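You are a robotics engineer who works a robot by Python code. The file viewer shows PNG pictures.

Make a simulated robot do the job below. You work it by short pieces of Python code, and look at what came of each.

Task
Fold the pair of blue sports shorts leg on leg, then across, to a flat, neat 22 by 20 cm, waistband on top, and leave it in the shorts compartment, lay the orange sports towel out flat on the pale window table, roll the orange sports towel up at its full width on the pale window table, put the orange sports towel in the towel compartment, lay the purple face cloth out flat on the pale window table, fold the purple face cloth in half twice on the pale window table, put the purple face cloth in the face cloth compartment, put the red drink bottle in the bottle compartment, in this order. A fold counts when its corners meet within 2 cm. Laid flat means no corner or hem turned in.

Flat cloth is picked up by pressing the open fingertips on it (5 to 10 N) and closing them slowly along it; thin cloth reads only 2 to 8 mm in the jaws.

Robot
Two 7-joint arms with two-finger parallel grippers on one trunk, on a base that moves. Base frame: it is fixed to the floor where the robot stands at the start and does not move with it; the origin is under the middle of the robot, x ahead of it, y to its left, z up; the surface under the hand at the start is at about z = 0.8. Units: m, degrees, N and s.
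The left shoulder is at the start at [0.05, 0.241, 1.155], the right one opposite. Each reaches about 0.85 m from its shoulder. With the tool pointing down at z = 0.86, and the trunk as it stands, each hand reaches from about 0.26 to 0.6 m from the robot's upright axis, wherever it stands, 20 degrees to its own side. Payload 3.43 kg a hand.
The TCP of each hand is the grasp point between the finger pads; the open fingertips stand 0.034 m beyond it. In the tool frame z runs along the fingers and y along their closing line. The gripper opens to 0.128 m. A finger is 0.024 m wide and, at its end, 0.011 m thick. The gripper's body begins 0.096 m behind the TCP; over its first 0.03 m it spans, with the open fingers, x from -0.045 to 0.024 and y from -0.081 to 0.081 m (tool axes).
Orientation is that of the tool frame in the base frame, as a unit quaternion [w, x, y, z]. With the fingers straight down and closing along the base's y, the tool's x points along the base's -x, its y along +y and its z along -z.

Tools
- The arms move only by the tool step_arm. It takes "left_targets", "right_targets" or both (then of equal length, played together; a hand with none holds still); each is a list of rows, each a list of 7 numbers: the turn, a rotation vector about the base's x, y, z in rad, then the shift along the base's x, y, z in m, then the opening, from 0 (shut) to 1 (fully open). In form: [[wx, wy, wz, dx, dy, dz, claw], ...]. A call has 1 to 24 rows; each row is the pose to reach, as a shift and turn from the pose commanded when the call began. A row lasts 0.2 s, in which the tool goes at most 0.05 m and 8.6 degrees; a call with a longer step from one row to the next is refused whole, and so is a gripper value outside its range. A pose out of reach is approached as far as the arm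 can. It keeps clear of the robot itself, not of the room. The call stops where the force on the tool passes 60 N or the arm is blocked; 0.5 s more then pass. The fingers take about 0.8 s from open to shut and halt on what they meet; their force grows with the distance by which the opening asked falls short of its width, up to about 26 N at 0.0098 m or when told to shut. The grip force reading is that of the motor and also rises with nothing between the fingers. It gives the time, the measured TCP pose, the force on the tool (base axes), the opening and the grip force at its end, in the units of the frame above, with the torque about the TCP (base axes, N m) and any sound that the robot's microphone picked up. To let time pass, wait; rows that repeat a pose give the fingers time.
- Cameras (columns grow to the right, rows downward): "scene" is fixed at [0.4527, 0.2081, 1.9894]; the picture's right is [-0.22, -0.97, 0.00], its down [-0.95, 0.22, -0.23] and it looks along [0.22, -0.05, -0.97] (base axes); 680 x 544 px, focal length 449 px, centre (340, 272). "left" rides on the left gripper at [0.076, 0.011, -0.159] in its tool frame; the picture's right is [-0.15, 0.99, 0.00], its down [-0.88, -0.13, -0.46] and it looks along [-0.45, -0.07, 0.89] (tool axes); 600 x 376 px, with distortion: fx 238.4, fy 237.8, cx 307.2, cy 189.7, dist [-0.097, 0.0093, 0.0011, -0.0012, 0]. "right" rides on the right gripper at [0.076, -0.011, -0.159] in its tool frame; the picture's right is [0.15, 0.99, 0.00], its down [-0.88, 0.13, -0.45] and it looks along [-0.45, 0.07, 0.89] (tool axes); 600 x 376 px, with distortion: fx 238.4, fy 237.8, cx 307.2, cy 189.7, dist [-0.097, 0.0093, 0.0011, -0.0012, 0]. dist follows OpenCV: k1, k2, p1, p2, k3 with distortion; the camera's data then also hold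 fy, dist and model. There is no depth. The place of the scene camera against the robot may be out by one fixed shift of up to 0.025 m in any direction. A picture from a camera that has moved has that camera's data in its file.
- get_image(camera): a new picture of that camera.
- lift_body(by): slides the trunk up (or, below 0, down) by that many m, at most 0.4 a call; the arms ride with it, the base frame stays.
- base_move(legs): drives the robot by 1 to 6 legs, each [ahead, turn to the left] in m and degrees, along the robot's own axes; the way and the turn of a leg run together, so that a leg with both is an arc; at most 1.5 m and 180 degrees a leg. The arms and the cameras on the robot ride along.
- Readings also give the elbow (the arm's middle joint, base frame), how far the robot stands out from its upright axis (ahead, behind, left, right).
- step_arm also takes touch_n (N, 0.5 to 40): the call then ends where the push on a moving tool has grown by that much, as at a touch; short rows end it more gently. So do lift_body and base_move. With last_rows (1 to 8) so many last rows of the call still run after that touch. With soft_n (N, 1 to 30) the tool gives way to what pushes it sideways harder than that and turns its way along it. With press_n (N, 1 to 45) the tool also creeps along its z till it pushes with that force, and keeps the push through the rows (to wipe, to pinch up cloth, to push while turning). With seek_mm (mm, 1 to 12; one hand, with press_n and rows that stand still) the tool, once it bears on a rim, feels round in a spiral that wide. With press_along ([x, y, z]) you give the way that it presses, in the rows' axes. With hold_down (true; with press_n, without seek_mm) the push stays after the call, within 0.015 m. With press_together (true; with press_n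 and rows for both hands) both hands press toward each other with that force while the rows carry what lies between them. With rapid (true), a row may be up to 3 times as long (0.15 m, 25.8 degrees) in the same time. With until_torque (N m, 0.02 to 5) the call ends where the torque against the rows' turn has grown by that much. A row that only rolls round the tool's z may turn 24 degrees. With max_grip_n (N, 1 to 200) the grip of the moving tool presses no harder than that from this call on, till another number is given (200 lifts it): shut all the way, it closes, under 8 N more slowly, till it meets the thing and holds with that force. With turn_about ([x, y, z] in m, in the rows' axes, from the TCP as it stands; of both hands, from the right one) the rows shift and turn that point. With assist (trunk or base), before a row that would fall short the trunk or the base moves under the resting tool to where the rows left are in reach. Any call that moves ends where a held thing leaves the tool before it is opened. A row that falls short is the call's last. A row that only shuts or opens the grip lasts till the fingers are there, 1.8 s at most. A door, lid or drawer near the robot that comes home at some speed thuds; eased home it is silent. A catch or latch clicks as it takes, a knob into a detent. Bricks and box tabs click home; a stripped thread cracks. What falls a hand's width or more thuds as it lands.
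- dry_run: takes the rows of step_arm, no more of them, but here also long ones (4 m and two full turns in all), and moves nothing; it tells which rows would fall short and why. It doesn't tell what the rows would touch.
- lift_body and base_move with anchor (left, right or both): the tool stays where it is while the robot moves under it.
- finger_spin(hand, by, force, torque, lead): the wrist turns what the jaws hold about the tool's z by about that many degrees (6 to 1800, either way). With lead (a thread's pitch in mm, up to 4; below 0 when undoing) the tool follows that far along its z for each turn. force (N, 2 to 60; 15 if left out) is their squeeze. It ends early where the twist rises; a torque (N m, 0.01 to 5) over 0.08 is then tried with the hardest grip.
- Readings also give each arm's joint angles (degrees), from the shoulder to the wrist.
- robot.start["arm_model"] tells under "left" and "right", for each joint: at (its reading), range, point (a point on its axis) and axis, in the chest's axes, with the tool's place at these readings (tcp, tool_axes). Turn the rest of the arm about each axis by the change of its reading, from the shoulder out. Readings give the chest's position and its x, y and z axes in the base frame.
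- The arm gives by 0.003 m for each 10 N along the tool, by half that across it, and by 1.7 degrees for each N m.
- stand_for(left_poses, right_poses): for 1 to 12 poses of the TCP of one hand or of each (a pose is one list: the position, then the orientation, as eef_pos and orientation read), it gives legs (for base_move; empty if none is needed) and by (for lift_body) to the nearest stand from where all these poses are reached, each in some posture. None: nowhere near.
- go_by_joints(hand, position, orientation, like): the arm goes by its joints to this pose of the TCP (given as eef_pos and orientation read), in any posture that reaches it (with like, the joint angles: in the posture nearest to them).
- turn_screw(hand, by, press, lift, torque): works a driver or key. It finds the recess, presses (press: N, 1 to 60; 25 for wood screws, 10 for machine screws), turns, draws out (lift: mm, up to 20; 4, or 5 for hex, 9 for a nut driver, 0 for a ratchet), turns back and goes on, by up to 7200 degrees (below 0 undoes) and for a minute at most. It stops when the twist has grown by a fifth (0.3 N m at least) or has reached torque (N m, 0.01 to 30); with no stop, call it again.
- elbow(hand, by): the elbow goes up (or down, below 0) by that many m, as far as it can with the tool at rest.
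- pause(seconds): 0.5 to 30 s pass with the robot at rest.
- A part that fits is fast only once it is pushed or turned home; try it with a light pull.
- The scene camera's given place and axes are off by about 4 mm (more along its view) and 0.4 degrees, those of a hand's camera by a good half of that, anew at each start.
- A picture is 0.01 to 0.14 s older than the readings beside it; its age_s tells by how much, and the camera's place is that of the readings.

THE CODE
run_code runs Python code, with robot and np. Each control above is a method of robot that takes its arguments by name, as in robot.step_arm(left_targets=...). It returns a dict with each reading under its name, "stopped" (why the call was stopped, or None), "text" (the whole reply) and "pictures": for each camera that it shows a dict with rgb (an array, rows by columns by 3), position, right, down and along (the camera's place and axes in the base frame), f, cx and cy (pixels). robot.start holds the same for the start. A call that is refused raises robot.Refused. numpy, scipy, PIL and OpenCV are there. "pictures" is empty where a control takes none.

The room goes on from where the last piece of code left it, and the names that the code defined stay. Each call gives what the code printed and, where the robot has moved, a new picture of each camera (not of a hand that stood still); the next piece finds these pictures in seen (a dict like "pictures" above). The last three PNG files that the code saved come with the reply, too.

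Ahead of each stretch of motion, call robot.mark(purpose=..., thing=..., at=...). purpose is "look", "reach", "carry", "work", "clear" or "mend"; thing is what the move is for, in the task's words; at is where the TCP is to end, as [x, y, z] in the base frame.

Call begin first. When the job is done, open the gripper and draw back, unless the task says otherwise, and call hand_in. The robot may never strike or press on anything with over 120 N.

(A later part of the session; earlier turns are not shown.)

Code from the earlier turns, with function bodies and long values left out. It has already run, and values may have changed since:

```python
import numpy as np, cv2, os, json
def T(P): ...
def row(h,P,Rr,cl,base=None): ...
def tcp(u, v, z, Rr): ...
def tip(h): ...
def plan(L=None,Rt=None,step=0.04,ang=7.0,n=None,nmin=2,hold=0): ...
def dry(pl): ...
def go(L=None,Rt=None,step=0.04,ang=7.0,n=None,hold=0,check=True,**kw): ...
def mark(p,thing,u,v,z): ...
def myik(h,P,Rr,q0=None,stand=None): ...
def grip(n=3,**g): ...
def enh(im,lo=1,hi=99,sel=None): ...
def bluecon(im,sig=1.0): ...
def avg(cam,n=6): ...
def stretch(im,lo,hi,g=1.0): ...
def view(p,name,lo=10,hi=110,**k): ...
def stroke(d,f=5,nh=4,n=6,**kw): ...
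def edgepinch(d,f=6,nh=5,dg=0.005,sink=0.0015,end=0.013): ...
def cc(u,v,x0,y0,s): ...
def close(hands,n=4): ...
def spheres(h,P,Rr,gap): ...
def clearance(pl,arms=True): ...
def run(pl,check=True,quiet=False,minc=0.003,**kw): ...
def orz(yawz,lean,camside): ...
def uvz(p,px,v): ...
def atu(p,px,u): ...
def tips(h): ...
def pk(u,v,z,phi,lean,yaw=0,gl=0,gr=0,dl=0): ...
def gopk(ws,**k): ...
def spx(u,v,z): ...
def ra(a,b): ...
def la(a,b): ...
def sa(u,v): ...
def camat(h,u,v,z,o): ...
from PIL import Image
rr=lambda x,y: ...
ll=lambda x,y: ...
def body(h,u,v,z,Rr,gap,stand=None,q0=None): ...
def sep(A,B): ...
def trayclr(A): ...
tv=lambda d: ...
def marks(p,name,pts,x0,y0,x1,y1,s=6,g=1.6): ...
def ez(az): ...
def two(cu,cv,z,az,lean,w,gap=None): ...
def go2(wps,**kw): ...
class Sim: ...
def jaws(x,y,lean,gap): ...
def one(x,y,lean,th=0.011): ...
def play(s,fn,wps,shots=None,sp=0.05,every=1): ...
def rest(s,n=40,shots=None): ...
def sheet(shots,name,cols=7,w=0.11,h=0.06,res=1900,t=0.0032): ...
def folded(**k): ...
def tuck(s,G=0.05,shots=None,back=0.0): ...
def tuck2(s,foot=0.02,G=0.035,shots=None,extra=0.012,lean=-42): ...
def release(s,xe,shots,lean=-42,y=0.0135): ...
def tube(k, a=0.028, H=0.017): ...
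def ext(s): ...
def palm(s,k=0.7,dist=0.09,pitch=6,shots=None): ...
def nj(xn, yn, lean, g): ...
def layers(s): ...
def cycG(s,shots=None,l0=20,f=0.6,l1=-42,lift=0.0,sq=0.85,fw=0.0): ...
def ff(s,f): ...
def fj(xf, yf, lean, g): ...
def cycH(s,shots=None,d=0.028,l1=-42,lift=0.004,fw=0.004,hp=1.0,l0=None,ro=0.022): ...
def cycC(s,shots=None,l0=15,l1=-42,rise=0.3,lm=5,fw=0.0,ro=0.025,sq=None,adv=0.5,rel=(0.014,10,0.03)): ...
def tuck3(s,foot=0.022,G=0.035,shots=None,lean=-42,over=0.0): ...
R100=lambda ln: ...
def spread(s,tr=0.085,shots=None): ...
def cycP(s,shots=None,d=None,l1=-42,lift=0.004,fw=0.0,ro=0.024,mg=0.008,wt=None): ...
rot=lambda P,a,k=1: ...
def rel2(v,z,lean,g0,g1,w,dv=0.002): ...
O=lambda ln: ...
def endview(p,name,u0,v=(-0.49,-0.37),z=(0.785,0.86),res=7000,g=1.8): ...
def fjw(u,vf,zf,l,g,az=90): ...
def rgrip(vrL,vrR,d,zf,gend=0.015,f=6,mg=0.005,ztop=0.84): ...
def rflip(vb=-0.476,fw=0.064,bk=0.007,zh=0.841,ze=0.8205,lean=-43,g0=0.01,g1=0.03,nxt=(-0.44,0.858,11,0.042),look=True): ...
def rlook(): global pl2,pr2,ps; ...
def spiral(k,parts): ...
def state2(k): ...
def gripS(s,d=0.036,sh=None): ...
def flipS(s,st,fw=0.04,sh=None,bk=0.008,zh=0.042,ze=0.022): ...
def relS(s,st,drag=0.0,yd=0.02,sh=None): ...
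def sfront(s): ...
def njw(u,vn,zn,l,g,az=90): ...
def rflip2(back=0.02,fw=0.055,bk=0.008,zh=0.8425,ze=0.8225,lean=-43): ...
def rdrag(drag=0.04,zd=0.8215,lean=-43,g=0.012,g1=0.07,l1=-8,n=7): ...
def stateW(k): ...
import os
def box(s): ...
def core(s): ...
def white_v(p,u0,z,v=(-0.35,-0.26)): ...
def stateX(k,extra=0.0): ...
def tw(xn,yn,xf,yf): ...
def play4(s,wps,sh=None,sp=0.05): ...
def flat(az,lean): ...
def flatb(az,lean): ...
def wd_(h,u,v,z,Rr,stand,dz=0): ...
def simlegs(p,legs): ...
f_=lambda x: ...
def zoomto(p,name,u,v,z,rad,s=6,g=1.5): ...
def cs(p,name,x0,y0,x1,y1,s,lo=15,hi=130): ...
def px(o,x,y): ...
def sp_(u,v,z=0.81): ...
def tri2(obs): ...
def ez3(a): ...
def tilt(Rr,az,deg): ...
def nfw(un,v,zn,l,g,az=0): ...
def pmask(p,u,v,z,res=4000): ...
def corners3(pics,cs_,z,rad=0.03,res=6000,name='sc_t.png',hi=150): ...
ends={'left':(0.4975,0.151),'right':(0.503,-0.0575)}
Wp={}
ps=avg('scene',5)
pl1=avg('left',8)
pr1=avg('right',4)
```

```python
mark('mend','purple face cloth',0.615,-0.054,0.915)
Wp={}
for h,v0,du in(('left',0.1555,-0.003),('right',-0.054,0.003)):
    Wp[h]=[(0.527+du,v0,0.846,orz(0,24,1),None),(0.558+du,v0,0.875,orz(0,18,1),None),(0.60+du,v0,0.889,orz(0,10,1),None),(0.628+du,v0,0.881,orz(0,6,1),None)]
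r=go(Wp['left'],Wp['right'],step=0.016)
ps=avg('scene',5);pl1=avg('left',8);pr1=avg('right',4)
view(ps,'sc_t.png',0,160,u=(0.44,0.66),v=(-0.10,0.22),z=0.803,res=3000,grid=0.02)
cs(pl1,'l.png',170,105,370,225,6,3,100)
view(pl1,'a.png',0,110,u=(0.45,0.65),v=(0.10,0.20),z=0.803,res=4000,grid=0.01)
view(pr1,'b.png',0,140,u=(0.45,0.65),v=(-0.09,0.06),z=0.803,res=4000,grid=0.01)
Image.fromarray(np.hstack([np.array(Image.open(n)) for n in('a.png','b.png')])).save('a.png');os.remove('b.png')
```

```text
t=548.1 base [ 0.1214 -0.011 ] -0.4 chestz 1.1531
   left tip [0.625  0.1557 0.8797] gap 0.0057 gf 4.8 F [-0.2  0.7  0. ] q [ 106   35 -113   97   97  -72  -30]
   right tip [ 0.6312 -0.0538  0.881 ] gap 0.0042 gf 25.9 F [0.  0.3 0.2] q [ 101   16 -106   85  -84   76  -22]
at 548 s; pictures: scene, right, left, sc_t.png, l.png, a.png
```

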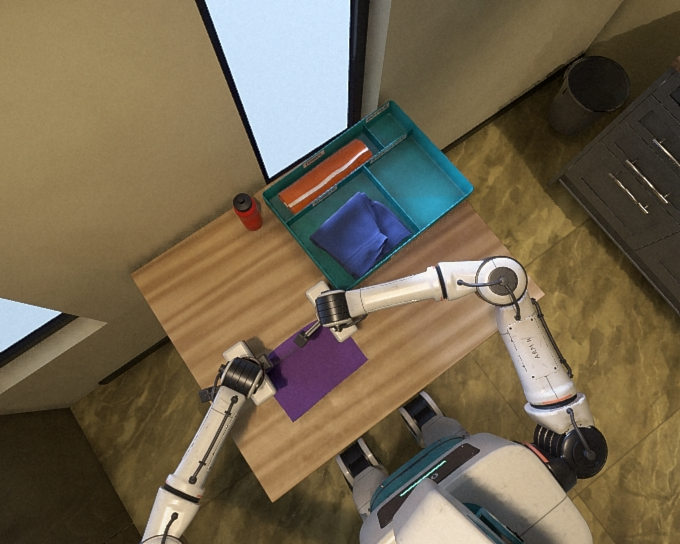

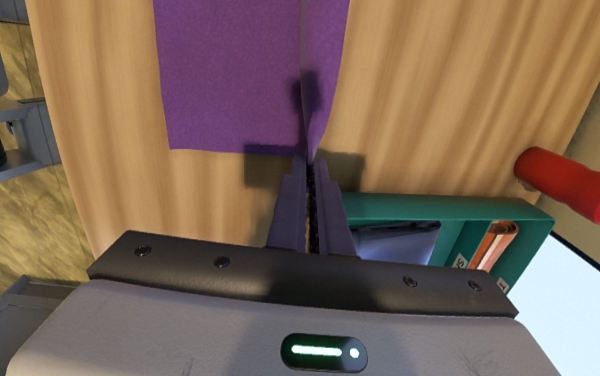

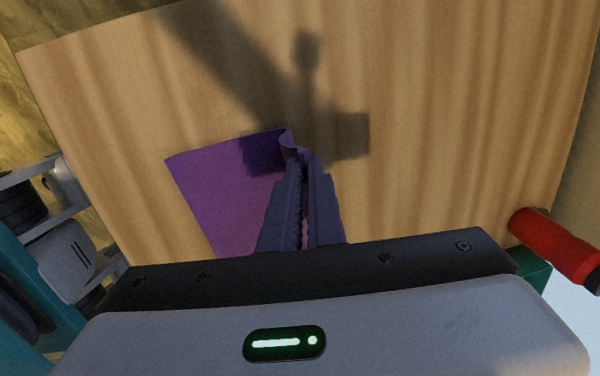

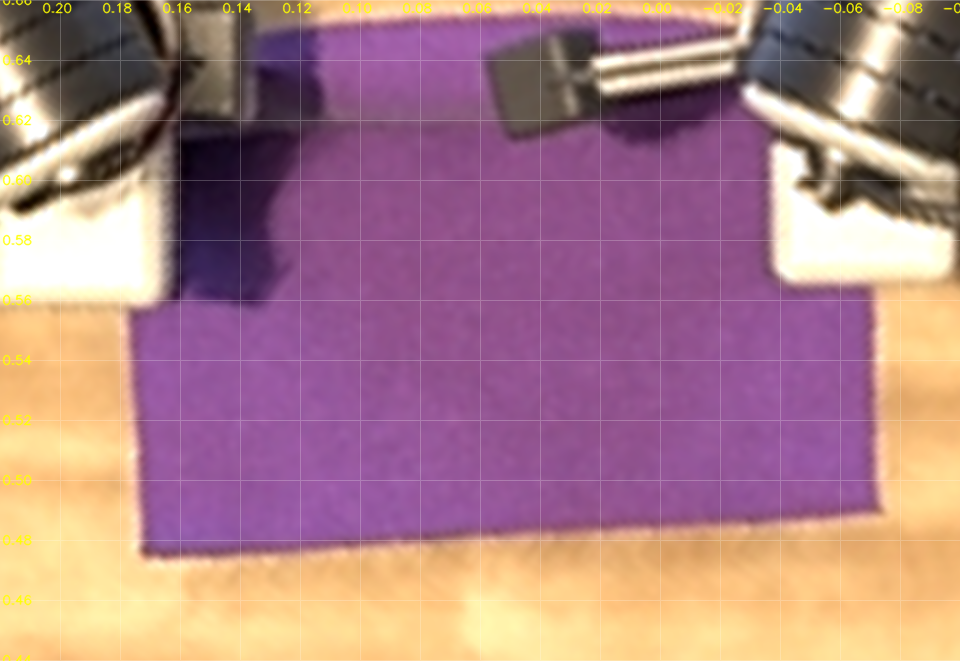

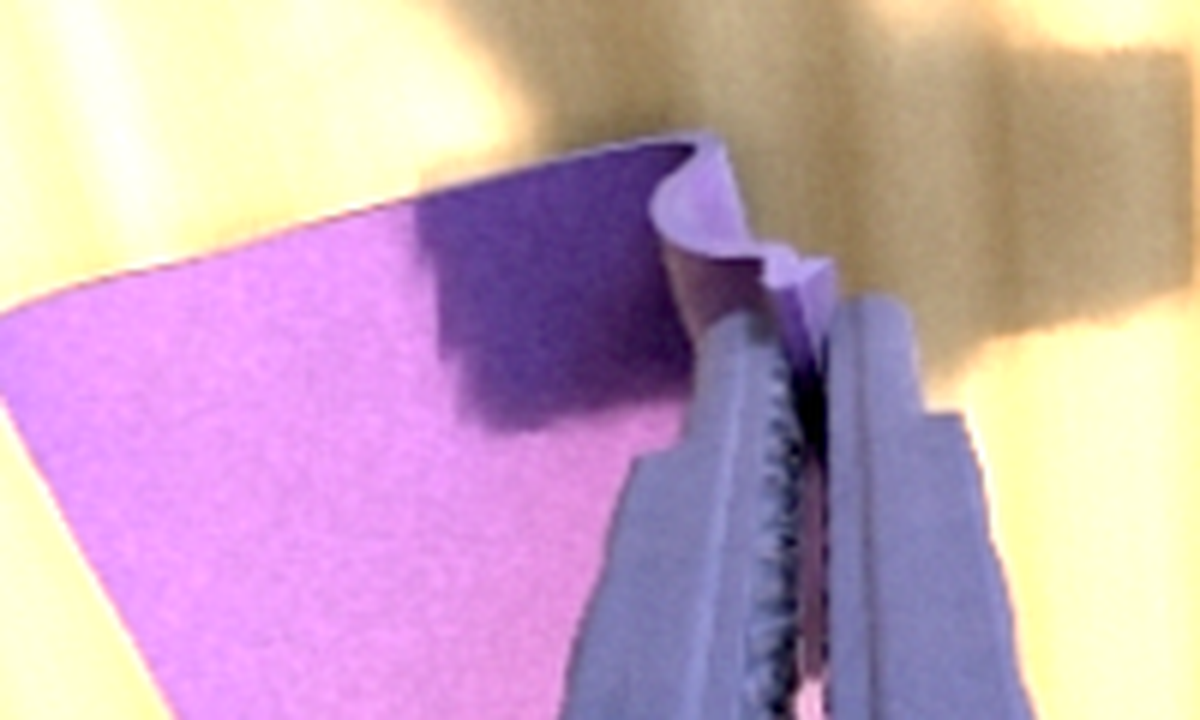

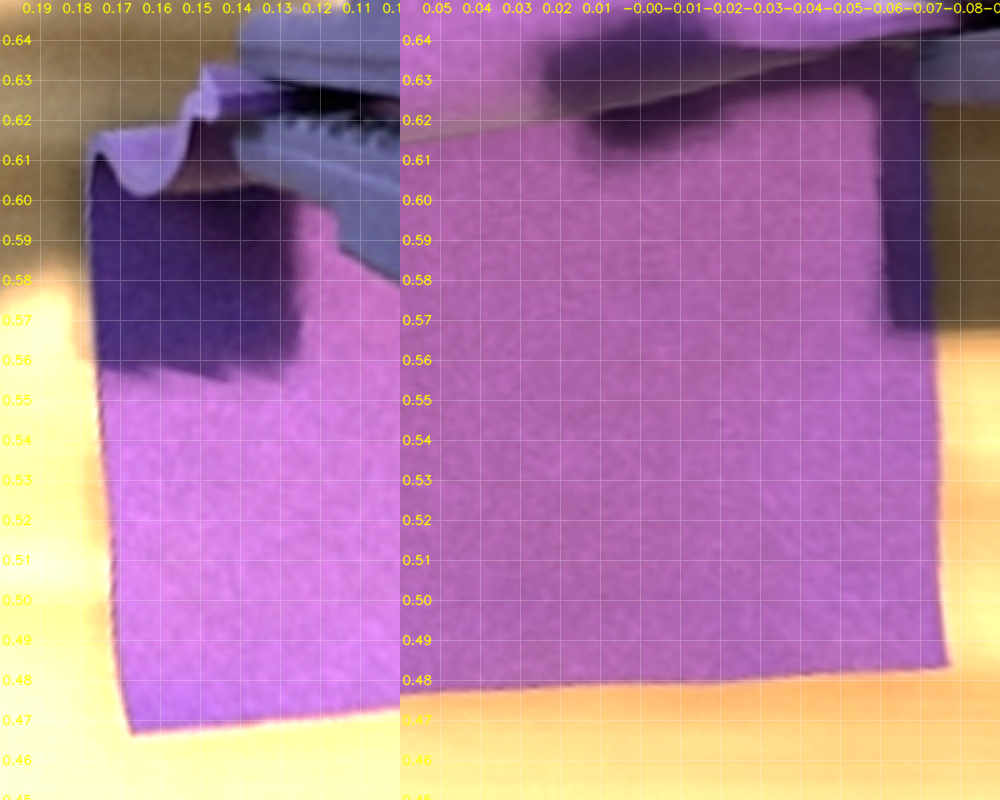

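```python
mark('work','purple face cloth',0.505,-0.055,0.846)
Wp={}
for h,v0,uf,rad in(('left',0.1545,0.592,0.082),('right',-0.0555,0.606,0.087)):
    wp=[]
    for a,l in((78,10),(102,15),(126,20),(150,25),(168,27),(174,27)):
        wp.append((uf+rad*np.cos(np.radians(a)),v0,0.807+(rad+0.003)*np.sin(np.radians(a)),orz(0,l,1),None))
    Wp[h]=wp
r=go(Wp['left'],Wp['right'],step=0.014)
ps=avg('scene',5);pl1=avg('left',8);pr1=avg('right',4)
view(ps,'sc_t.png',0,160,u=(0.44,0.66),v=(-0.10,0.22),z=0.81,res=3000,grid=0.02)
view(pl1,'a.png',0,110,u=(0.45,0.63),v=(0.10,0.20),z=0.803,res=4500,grid=0.01)
view(pr1,'b.png',0,140,u=(0.45,0.63),v=(-0.09,0.06),z=0.803,res=4500,grid=0.01)
Image.fromarray(np.hstack([np.array(Image.open(n)) for n in('a.png','b.png')])).save('l.png');os.remove('a.png');os.remove('b.png')
```

```text
t=551.1 base [ 0.1214 -0.011 ] -0.4 chestz 1.1538
   left tip [0.5095 0.1544 0.8167] gap 0.0057 gf 4.9 F [ 0.3 -0.   1. ] q [ 100   42 -125  139   45  -72   19]
   right tip [ 0.5199 -0.0563  0.8167] gap 0.0042 gf 26.2 F [-0.2  0.2  2.3] q [  99   15 -118  125 -124   75   29]
at 551 s; pictures: scene, right, left, sc_t.png, l.png
```

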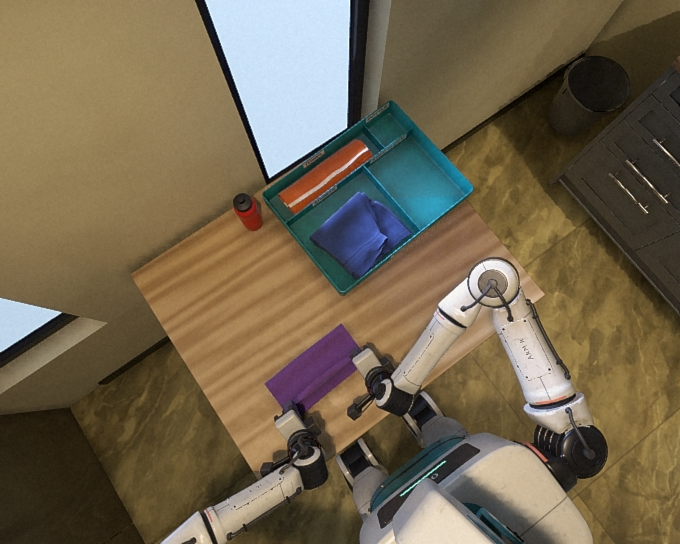

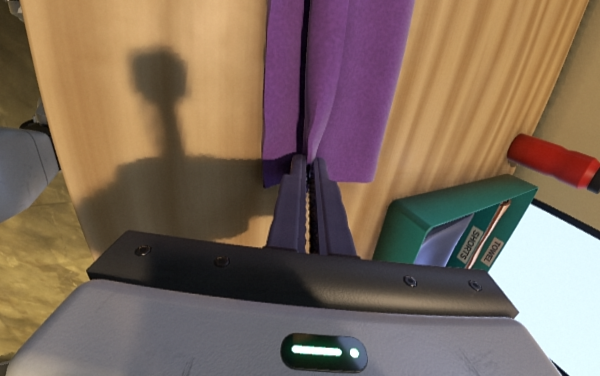

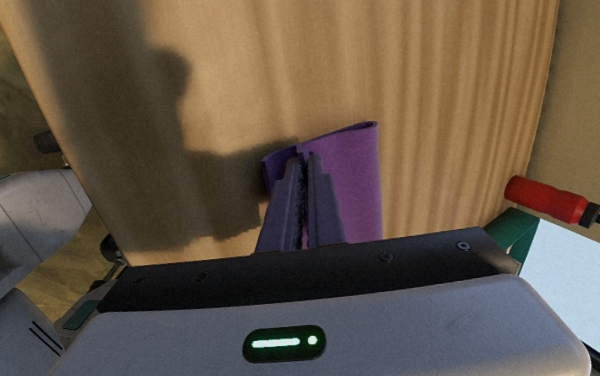

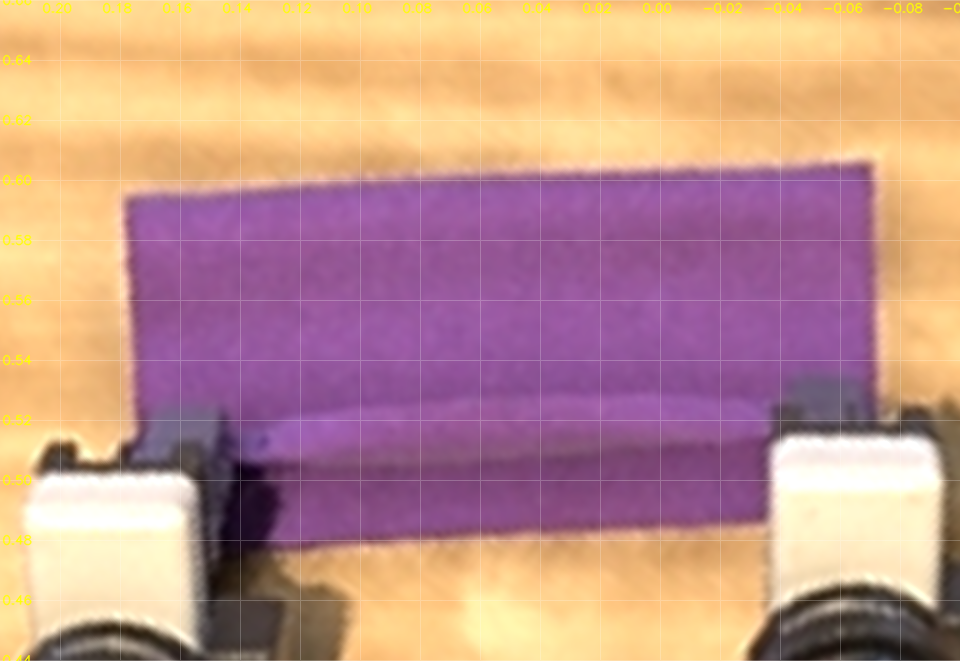

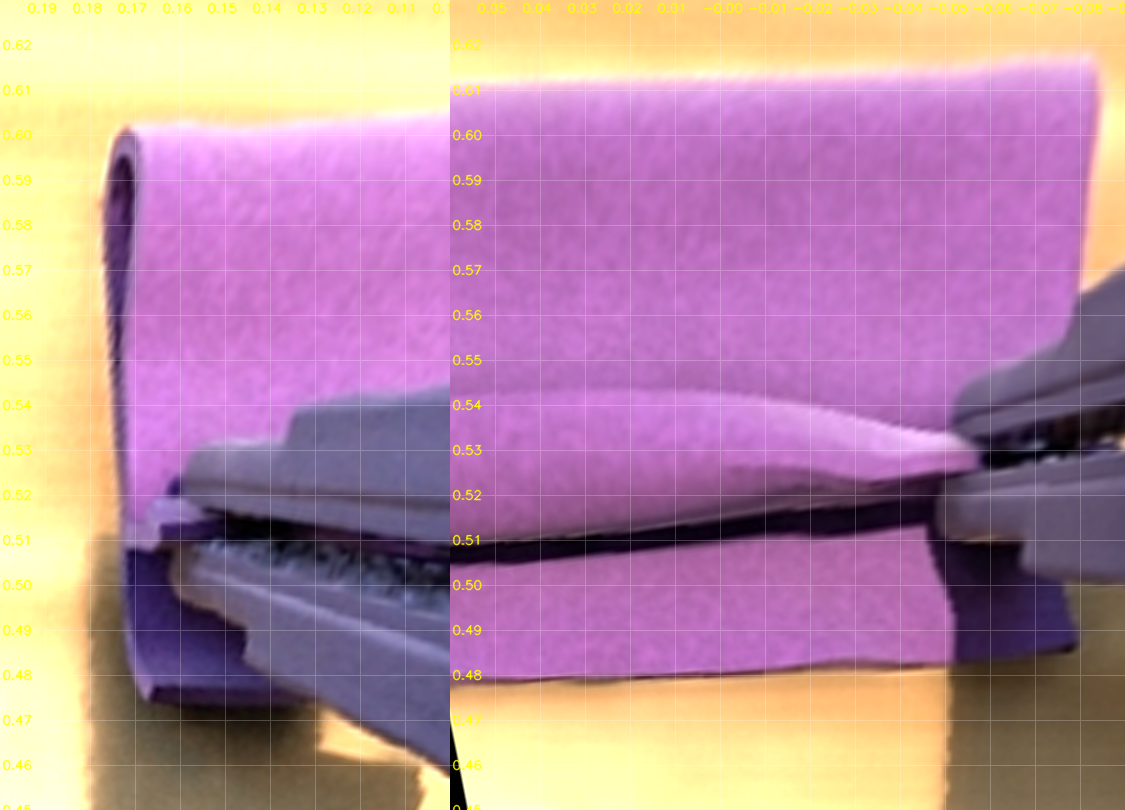

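```python
mark('clear','purple face cloth',0.53,0.06,0.92)
S=[(0,0.8158,27,0.005,0.016),(0,0.8158,27,0.014,0.026),(-0.001,0.8158,26,0.024,0.026),(-0.008,0.817,22,0.026,0.026),(-0.018,0.818,16,0.026,0.026),(-0.03,0.819,10,0.026,0.026),(-0.042,0.820,6,0.026,0.026),(-0.052,0.824,3,0.026,0.026),(-0.056,0.838,1,0.026,0.026),(-0.052,0.856,0,0.026,0.026)]
pl={}
for h in('left','right'):
    t_=tip(h);pl[h]=[(lambda x:(tcp(*x[:4]),x[3],s_[4]/0.128))(nfw(t_[0]-0.002+s_[0],t_[1],s_[1],s_[2],s_[3])) for s_ in S]
r=run(pl)
if r is not None:
    r=go([(0.47,0.21,0.90,orz(0,2,1),0.04),(0.49,0.33,0.94,orz(0,3,1),0.04)],[(0.495,-0.04,0.89,orz(-30,0,1),0.036),(0.525,0.02,0.895,orz(90,0,-1),0.044)],step=0.03)
ps=avg('scene',8);pl1=avg('left',8);pr1=avg('right',4)
view(ps,'sc_t.png',0,160,u=(0.44,0.66),v=(-0.10,0.22),z=0.807,res=3000,grid=0.02)
view(pr1,'r.png',0,160,u=(0.44,0.66),v=(-0.10,0.22),z=0.807,res=3000,grid=0.02)
for ln in(-3,0,3):
    print(ln,dry(plan(None,[(0.54,0.16,0.81,orz(90,ln,-1),0.04)]))[:200])
```

```text
t=553.5 base [ 0.1214 -0.011 ] -0.4 chestz 1.1536
   left tip [0.4694 0.1547 0.8557] gap 0.0255 gf 0.1 F [-0.2  0.5 -1.7] q [ 109   43 -117  126   93  -71  -11]
   right tip [ 0.4782 -0.0558  0.8561] gap 0.0261 gf 0.1 F [-2.1  1.2 -0.5] q [ 102   21 -108  114  -85   74    0]
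t=556.6 base [ 0.1214 -0.011 ] -0.4 chestz 1.153
   left tip [0.4897 0.3304 0.9399] gap 0.0387 gf 0.1 F [-0.1  0.  -0.3] q [ 123   77 -115  123   98  -90  -44]
   right tip [0.5255 0.0193 0.8944] gap 0.0441 gf 0.0 F [-1.   1.1  0.1] q [ 107    6 -107   93  -73   74   82]
-3 right hand would fall short: row 5 (row 5: the arm would meet the robot's body; short by 0.026 m and 0.0 degrees; no clear posture reaches the last pose from here; it does with the tool turned by [14.
0 right hand would fall short: row 5 (row 5: the arm would meet the robot's body; short by 0.026 m and 0.0 degrees; no clear posture reaches the last pose from here; it does with the tool turned by [14.
3 every row is in reach
at 557 s; pictures: scene, right, left, sc_t.png, r.png
```

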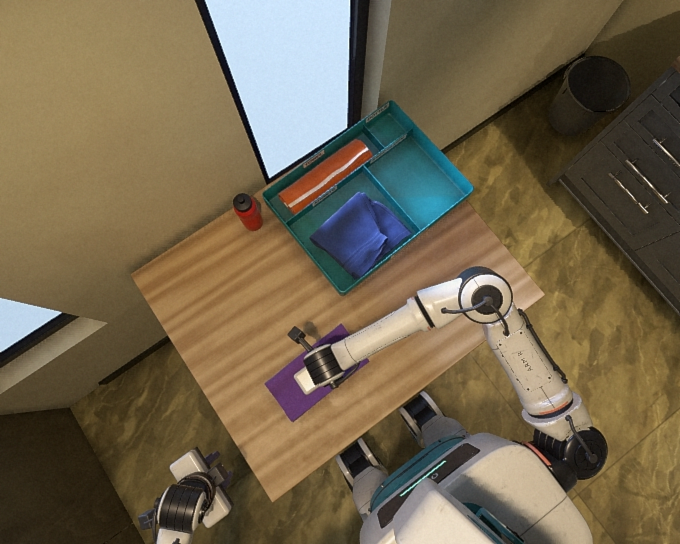

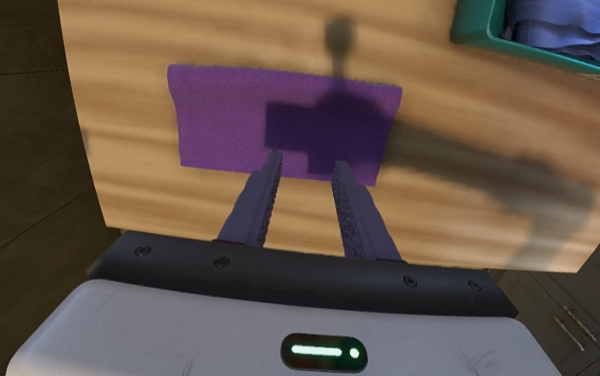

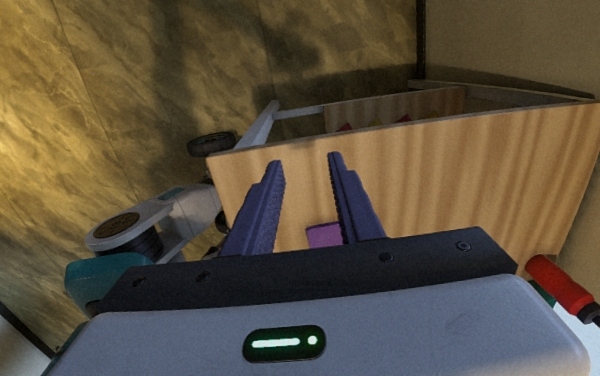

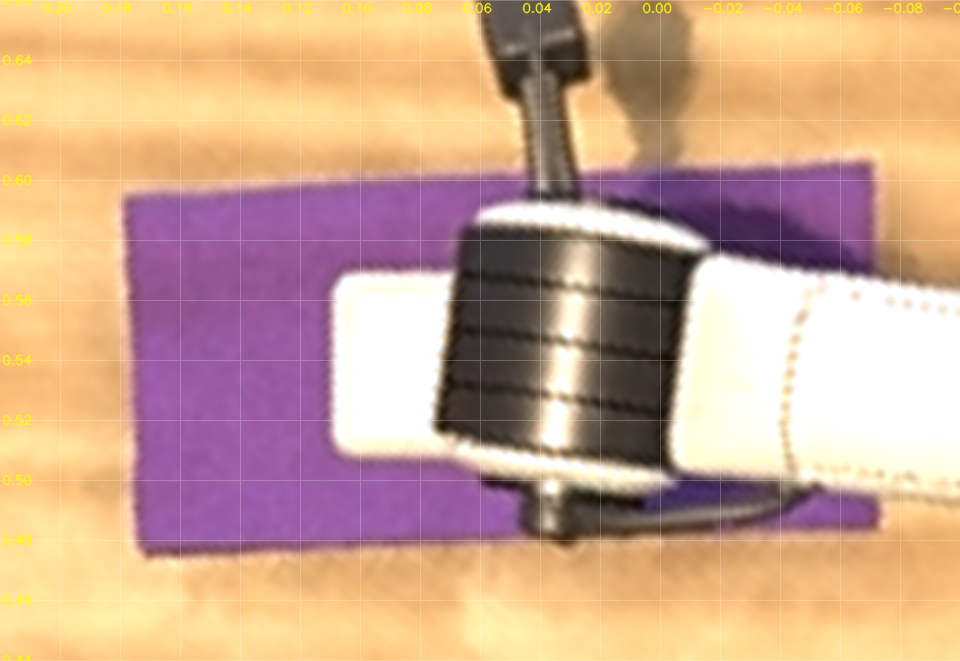

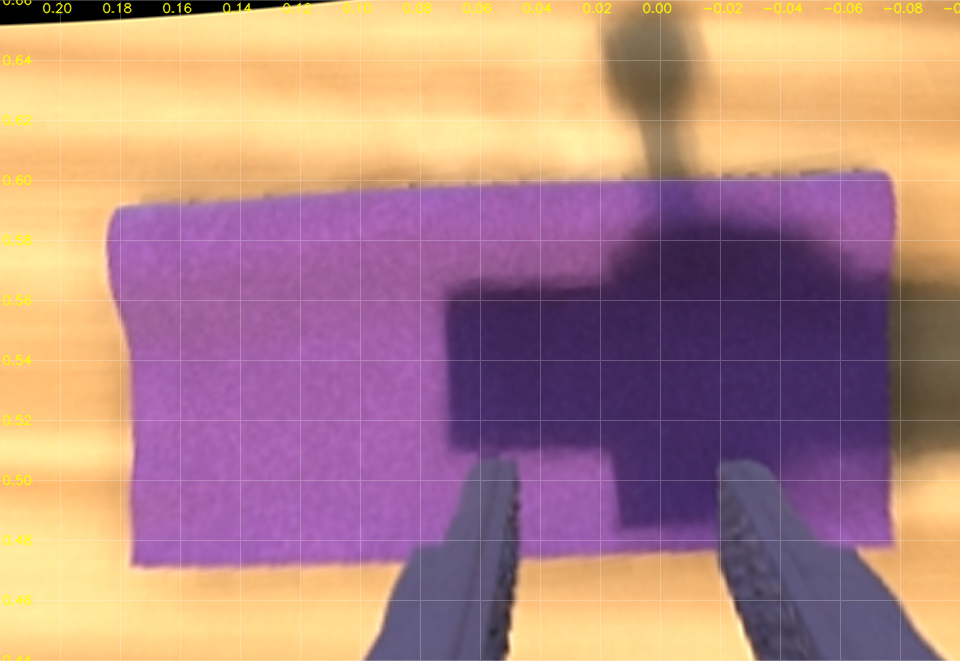

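```python
print(dry(plan(None,[(0.54,0.16,0.81,orz(92,-3,-1),0.04)])))
for tl in(4,8,12):
    print(tl,dry(plan(None,[(0.54,0.16,0.81,tilt(orz(92,-4,-1),0,tl),0.04)]))[:160])
for ln in(20,25,30):
    print('left',ln,robot.dry_run(left_targets=[row('left',tcp(0.54,0.16,0.81,orz(92,-3,-1)),orz(92,-3,-1),0.3),row('left',tcp(0.545,-0.04,0.825,orz(92,ln,-1)),orz(92,ln,-1),0.3)],right_targets=[row('right',tcp(0.56,-0.38,0.93,orz(90,0,-1)),orz(90,0,-1),0.3)]*2)['text'][:200])
corners3([ps,pr1],[(0.595,0.175),(0.535,0.175),(0.475,0.17),(0.605,-0.07),(0.485,-0.07)],0.807,rad=0.025,res=5500)
```

```text
right hand would fall short: row 5 (row 5: the arm would meet the robot's body; short by 0.026 m and 1.0 degrees; no clear posture reaches the last pose from here; it does with the tool turned by [14.0, 6.0, 0.0] degrees about the base axes; with assist the robot looks for a place from which the rows are in reach)
4 right hand would fall short: row 4, 5 (row 4: the arm would meet the robot's body; short by 0.011 m and 0.0 degrees; no clear posture reaches the last pose from
8 right hand would fall short: row 4, 5 (row 4: the arm would meet the robot's body; short by 0.014 m and 1.0 degrees; no clear posture reaches the last pose from
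12 right hand would fall short: row 4, 5 (row 4: the arm would meet the robot's body; short by 0.018 m and 1.0 degrees; no clear posture reaches the last pose from
left 20 every row is in reach
left 25 every row is in reach
left 30 left hand would fall short: row 2 (row 2: the arm would meet the robot's body; short by 0.019 m and 3.0 degrees; no clear posture reaches the last pose from here; with assist the robot looks for a pla
at 557 s; pictures: scene, t.png, sc_t.png
```

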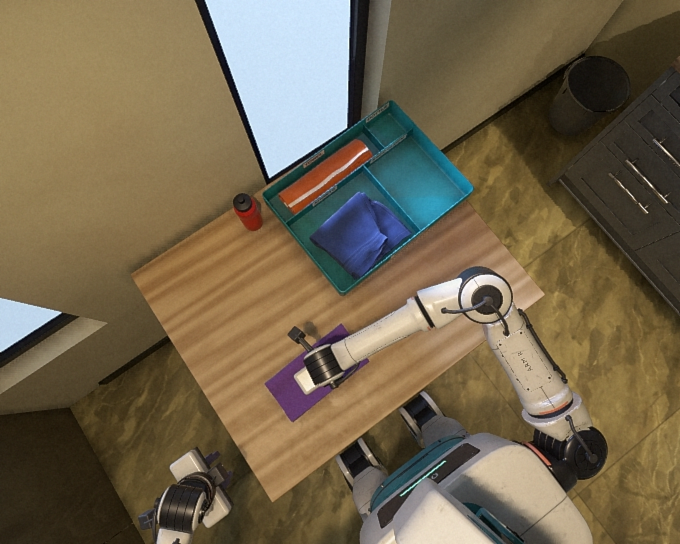

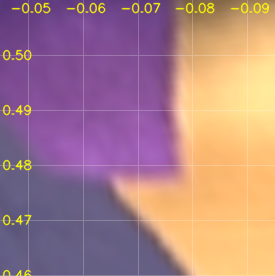

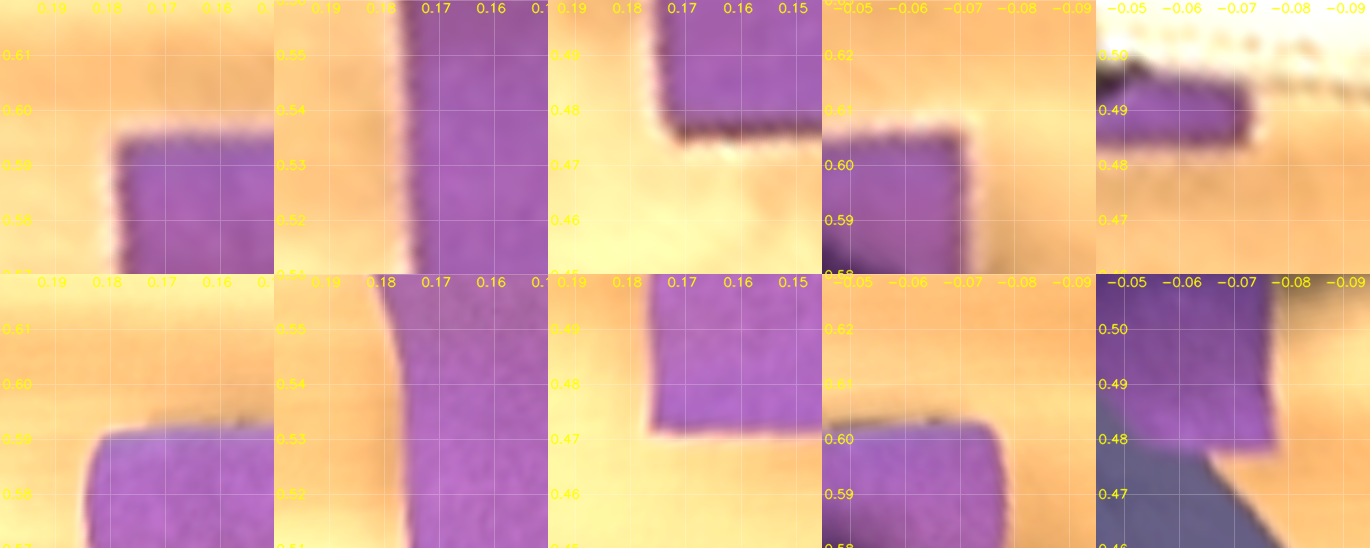

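```python
g=0.044;RL=orz(92,-5,-1)
L_=[(0.51,0.27,0.925,orz(-35,0,1),g),(0.532,0.19,0.885,orz(100,-3,-1),g),(0.538,0.160,0.84,RL,g),(0.5385,0.1585,0.8095,RL,g)]
R_=[(0.545,-0.12,0.915,orz(90,0,-1),g),(0.555,-0.27,0.925,orz(90,2,-1),g),(0.56,-0.36,0.93,orz(90,3,-1),g),(0.56,-0.375,0.93,orz(90,3,-1),g)]
pl=plan(L_,R_,step=0.03);print(clearance(pl),dry(pl))
mark('reach','purple face cloth',0.5385,0.16,0.843)
r=run(pl)
if r is not None:
    r=edgepinch({'left':tuple(ez(-88))},f=7,nh=4)
    ps=avg('scene',5);pl1=avg('left',6)
    view(ps,'sc_t.png',0,160,u=(0.44,0.66),v=(-0.10,0.22),z=0.807,res=3000,grid=0.02)
    view(pl1,'l.png',0,120,u=(0.44,0.66),v=(-0.10,0.22),z=0.807,res=3000,grid=0.02)
```

```text
(0.183, 0, (22, 12)) every row is in reach
t=560.3 base [ 0.1214 -0.011 ] -0.4 chestz 1.1528
   left tip [0.5384 0.1579 0.809 ] gap 0.0447 gf 0.0 F [-0.3  1.2  0. ] q [  99   43 -116  111   92  -65 -113]
   right tip [ 0.5599 -0.3744  0.9305] gap 0.0441 gf 0.0 F [1.5 2.5 0.7] q [ 118   67 -116  101  -77   86   31]
t=564.0 base [ 0.1214 -0.011 ] -0.4 chestz 1.1528
   left tip [0.5387 0.139  0.8051] gap 0.0081 gf 18.9 F [-2.3  3.3  8.2] q [  98   40 -115  110   91  -65 -110]
   right tip [ 0.5597 -0.3746  0.9305] gap 0.0441 gf 0.0 F [0.2 1.7 1.2] q [ 118   67 -116  101  -77   86   31]
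at 564 s; pictures: scene, right, left, sc_t.png, l.png
```

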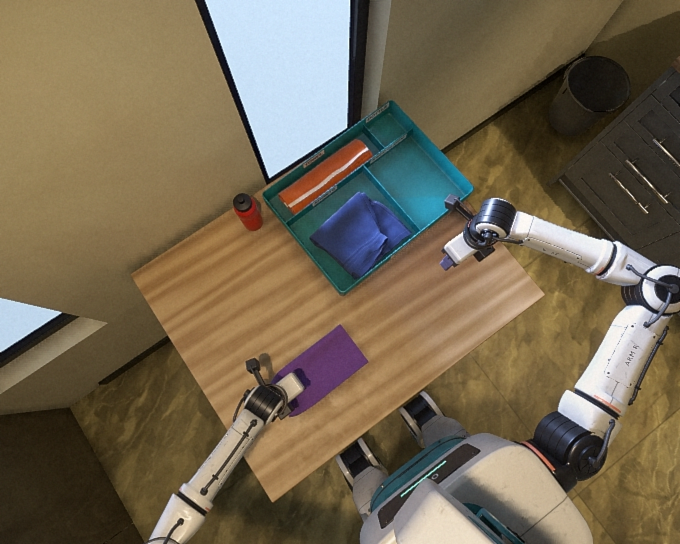

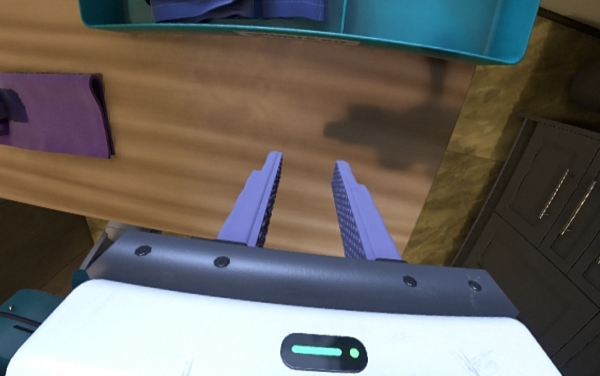

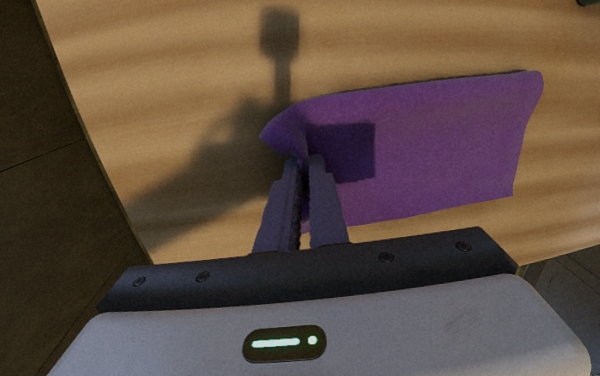

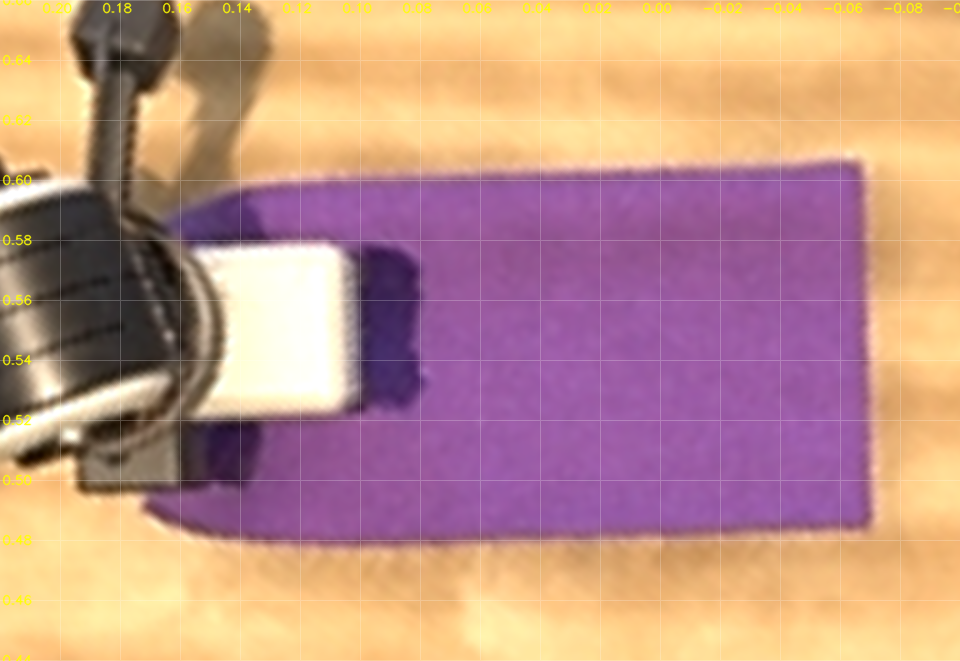

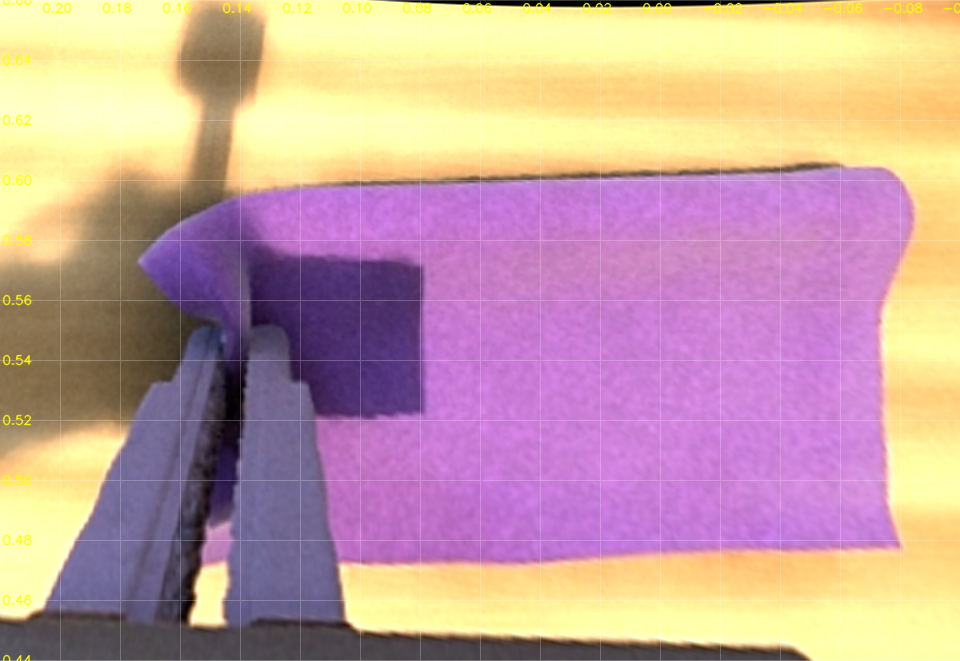

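```python
mark('work','purple face cloth',0.547,-0.04,0.852)
P_=[(0.133,0.835,-2),(0.110,0.867,2),(0.078,0.887,7),(0.042,0.891,12),(0.010,0.880,17),(-0.015,0.856,21),(-0.025,0.835,24),(-0.027,0.8235,24)]
r=go([(0.5387+(0.139-v)/0.166*0.008,v,z,orz(92,l,-1),None) for v,z,l in P_],None,step=0.014)
ps=avg('scene',5);pl1=avg('left',8);pr1=avg('right',4)
view(ps,'sc_t.png',0,160,u=(0.44,0.66),v=(-0.12,0.10),z=0.812,res=3000,grid=0.02)
view(pl1,'a.png',0,120,u=(0.44,0.66),v=(-0.12,0.10),z=0.812,res=3000,grid=0.02)
Image.fromarray(np.hstack([np.array(Image.open(n)) for n in('sc_t.png','a.png')])).save('sc_t.png');os.remove('a.png')
cs(pr1,'r.png',0,40,160,190,7,3,120)
```

```text
t=568.1 base [ 0.1214 -0.011 ] -0.4 chestz 1.1526
   left tip [ 0.5471 -0.0262  0.8199] gap 0.0078 gf 17.5 F [-1.2  1.2 -0.3] q [  95  -15 -115   65  102  -92 -101]
   right tip [ 0.5598 -0.3746  0.9304] gap 0.0441 gf 0.0 F [0.3 1.4 0.4] q [ 118   67 -116  101  -77   86   31]
at 568 s; pictures: scene, left, sc_t.png, r.png
```

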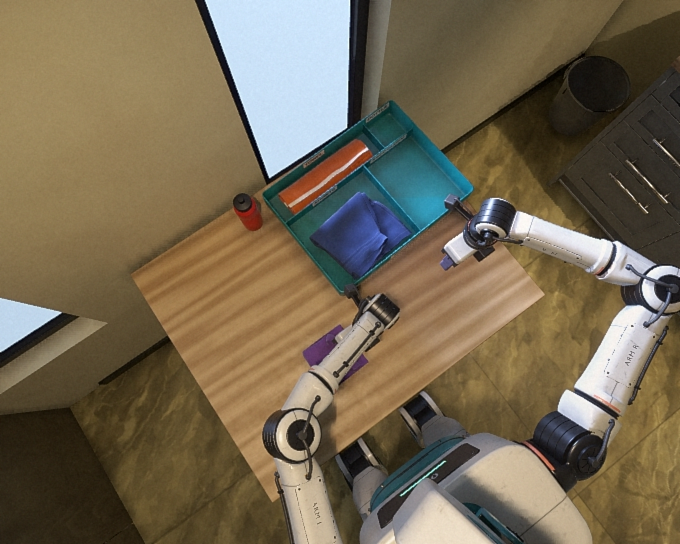

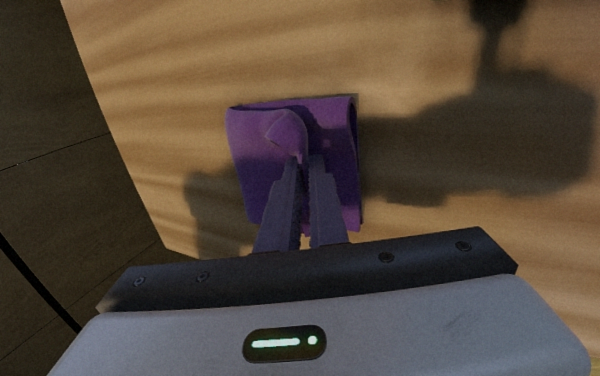

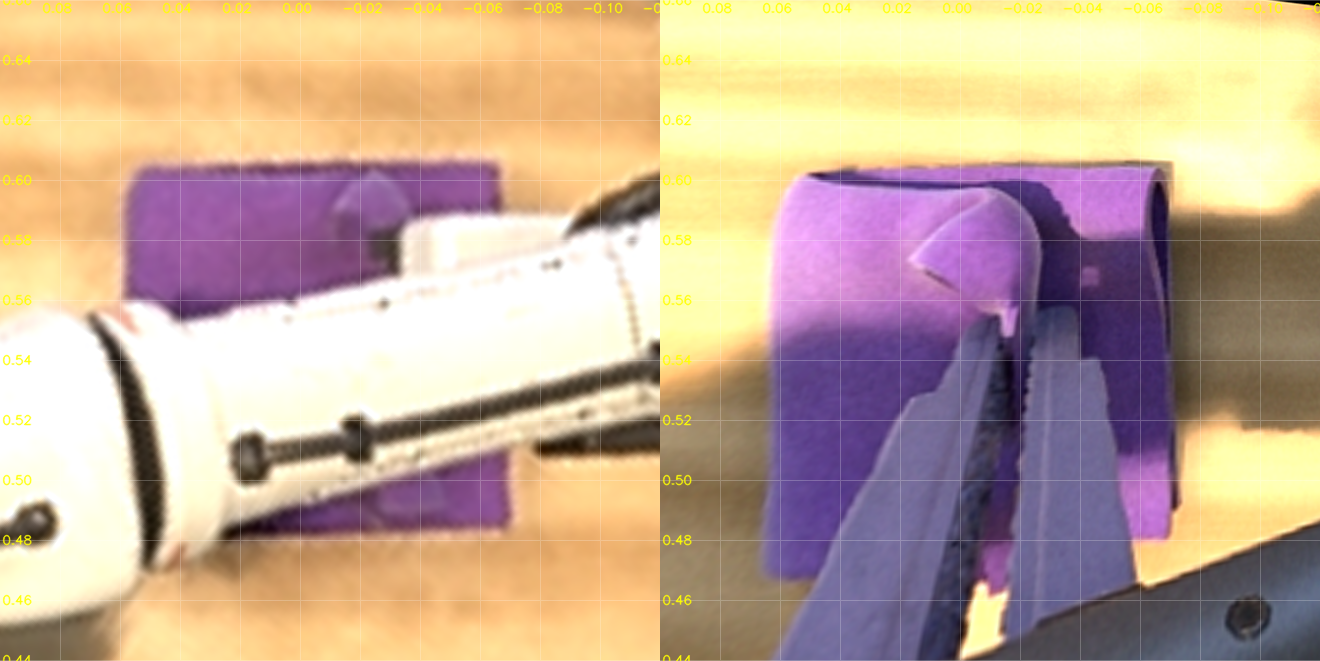

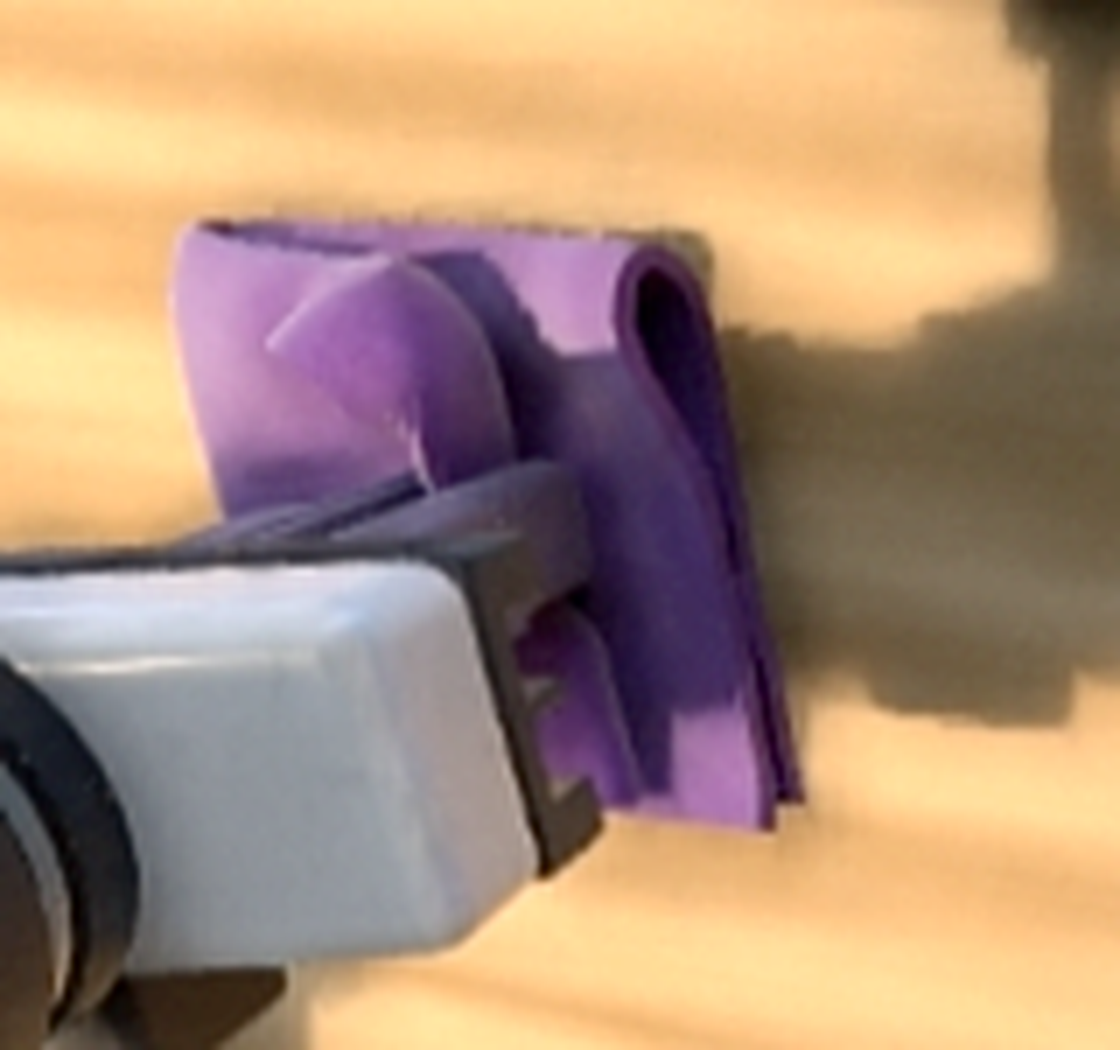

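```python
r=go([(0.5475,-0.032,0.826,orz(92,24,-1),None),(0.5485,-0.037,0.8225,orz(92,24,-1),None)],None,step=0.005)
ps=avg('scene',5);pl1=avg('left',8);pr1=avg('right',4)
view(ps,'sc_t.png',0,160,u=(0.44,0.66),v=(-0.12,0.10),z=0.812,res=3000,grid=0.02)
view(pl1,'a.png',0,120,u=(0.44,0.66),v=(-0.12,0.10),z=0.812,res=3000,grid=0.02)
Image.fromarray(np.hstack([np.array(Image.open(n)) for n in('sc_t.png','a.png')])).save('sc_t.png');os.remove('a.png')
```

```text
t=569.0 base [ 0.1214 -0.011 ] -0.4 chestz 1.1526
   left tip [ 0.5486 -0.0374  0.8226] gap 0.0078 gf 17.4 F [-1.5  0.6 -2. ] q [  94  -18 -115   61  102  -94 -103]
   right tip [ 0.5599 -0.3747  0.9303] gap 0.0441 gf 0.2 F [0.3 1.6 0.6] q [ 118   67 -116  101  -77   86   31]
at 569 s; pictures: scene, left, sc_t.png
```

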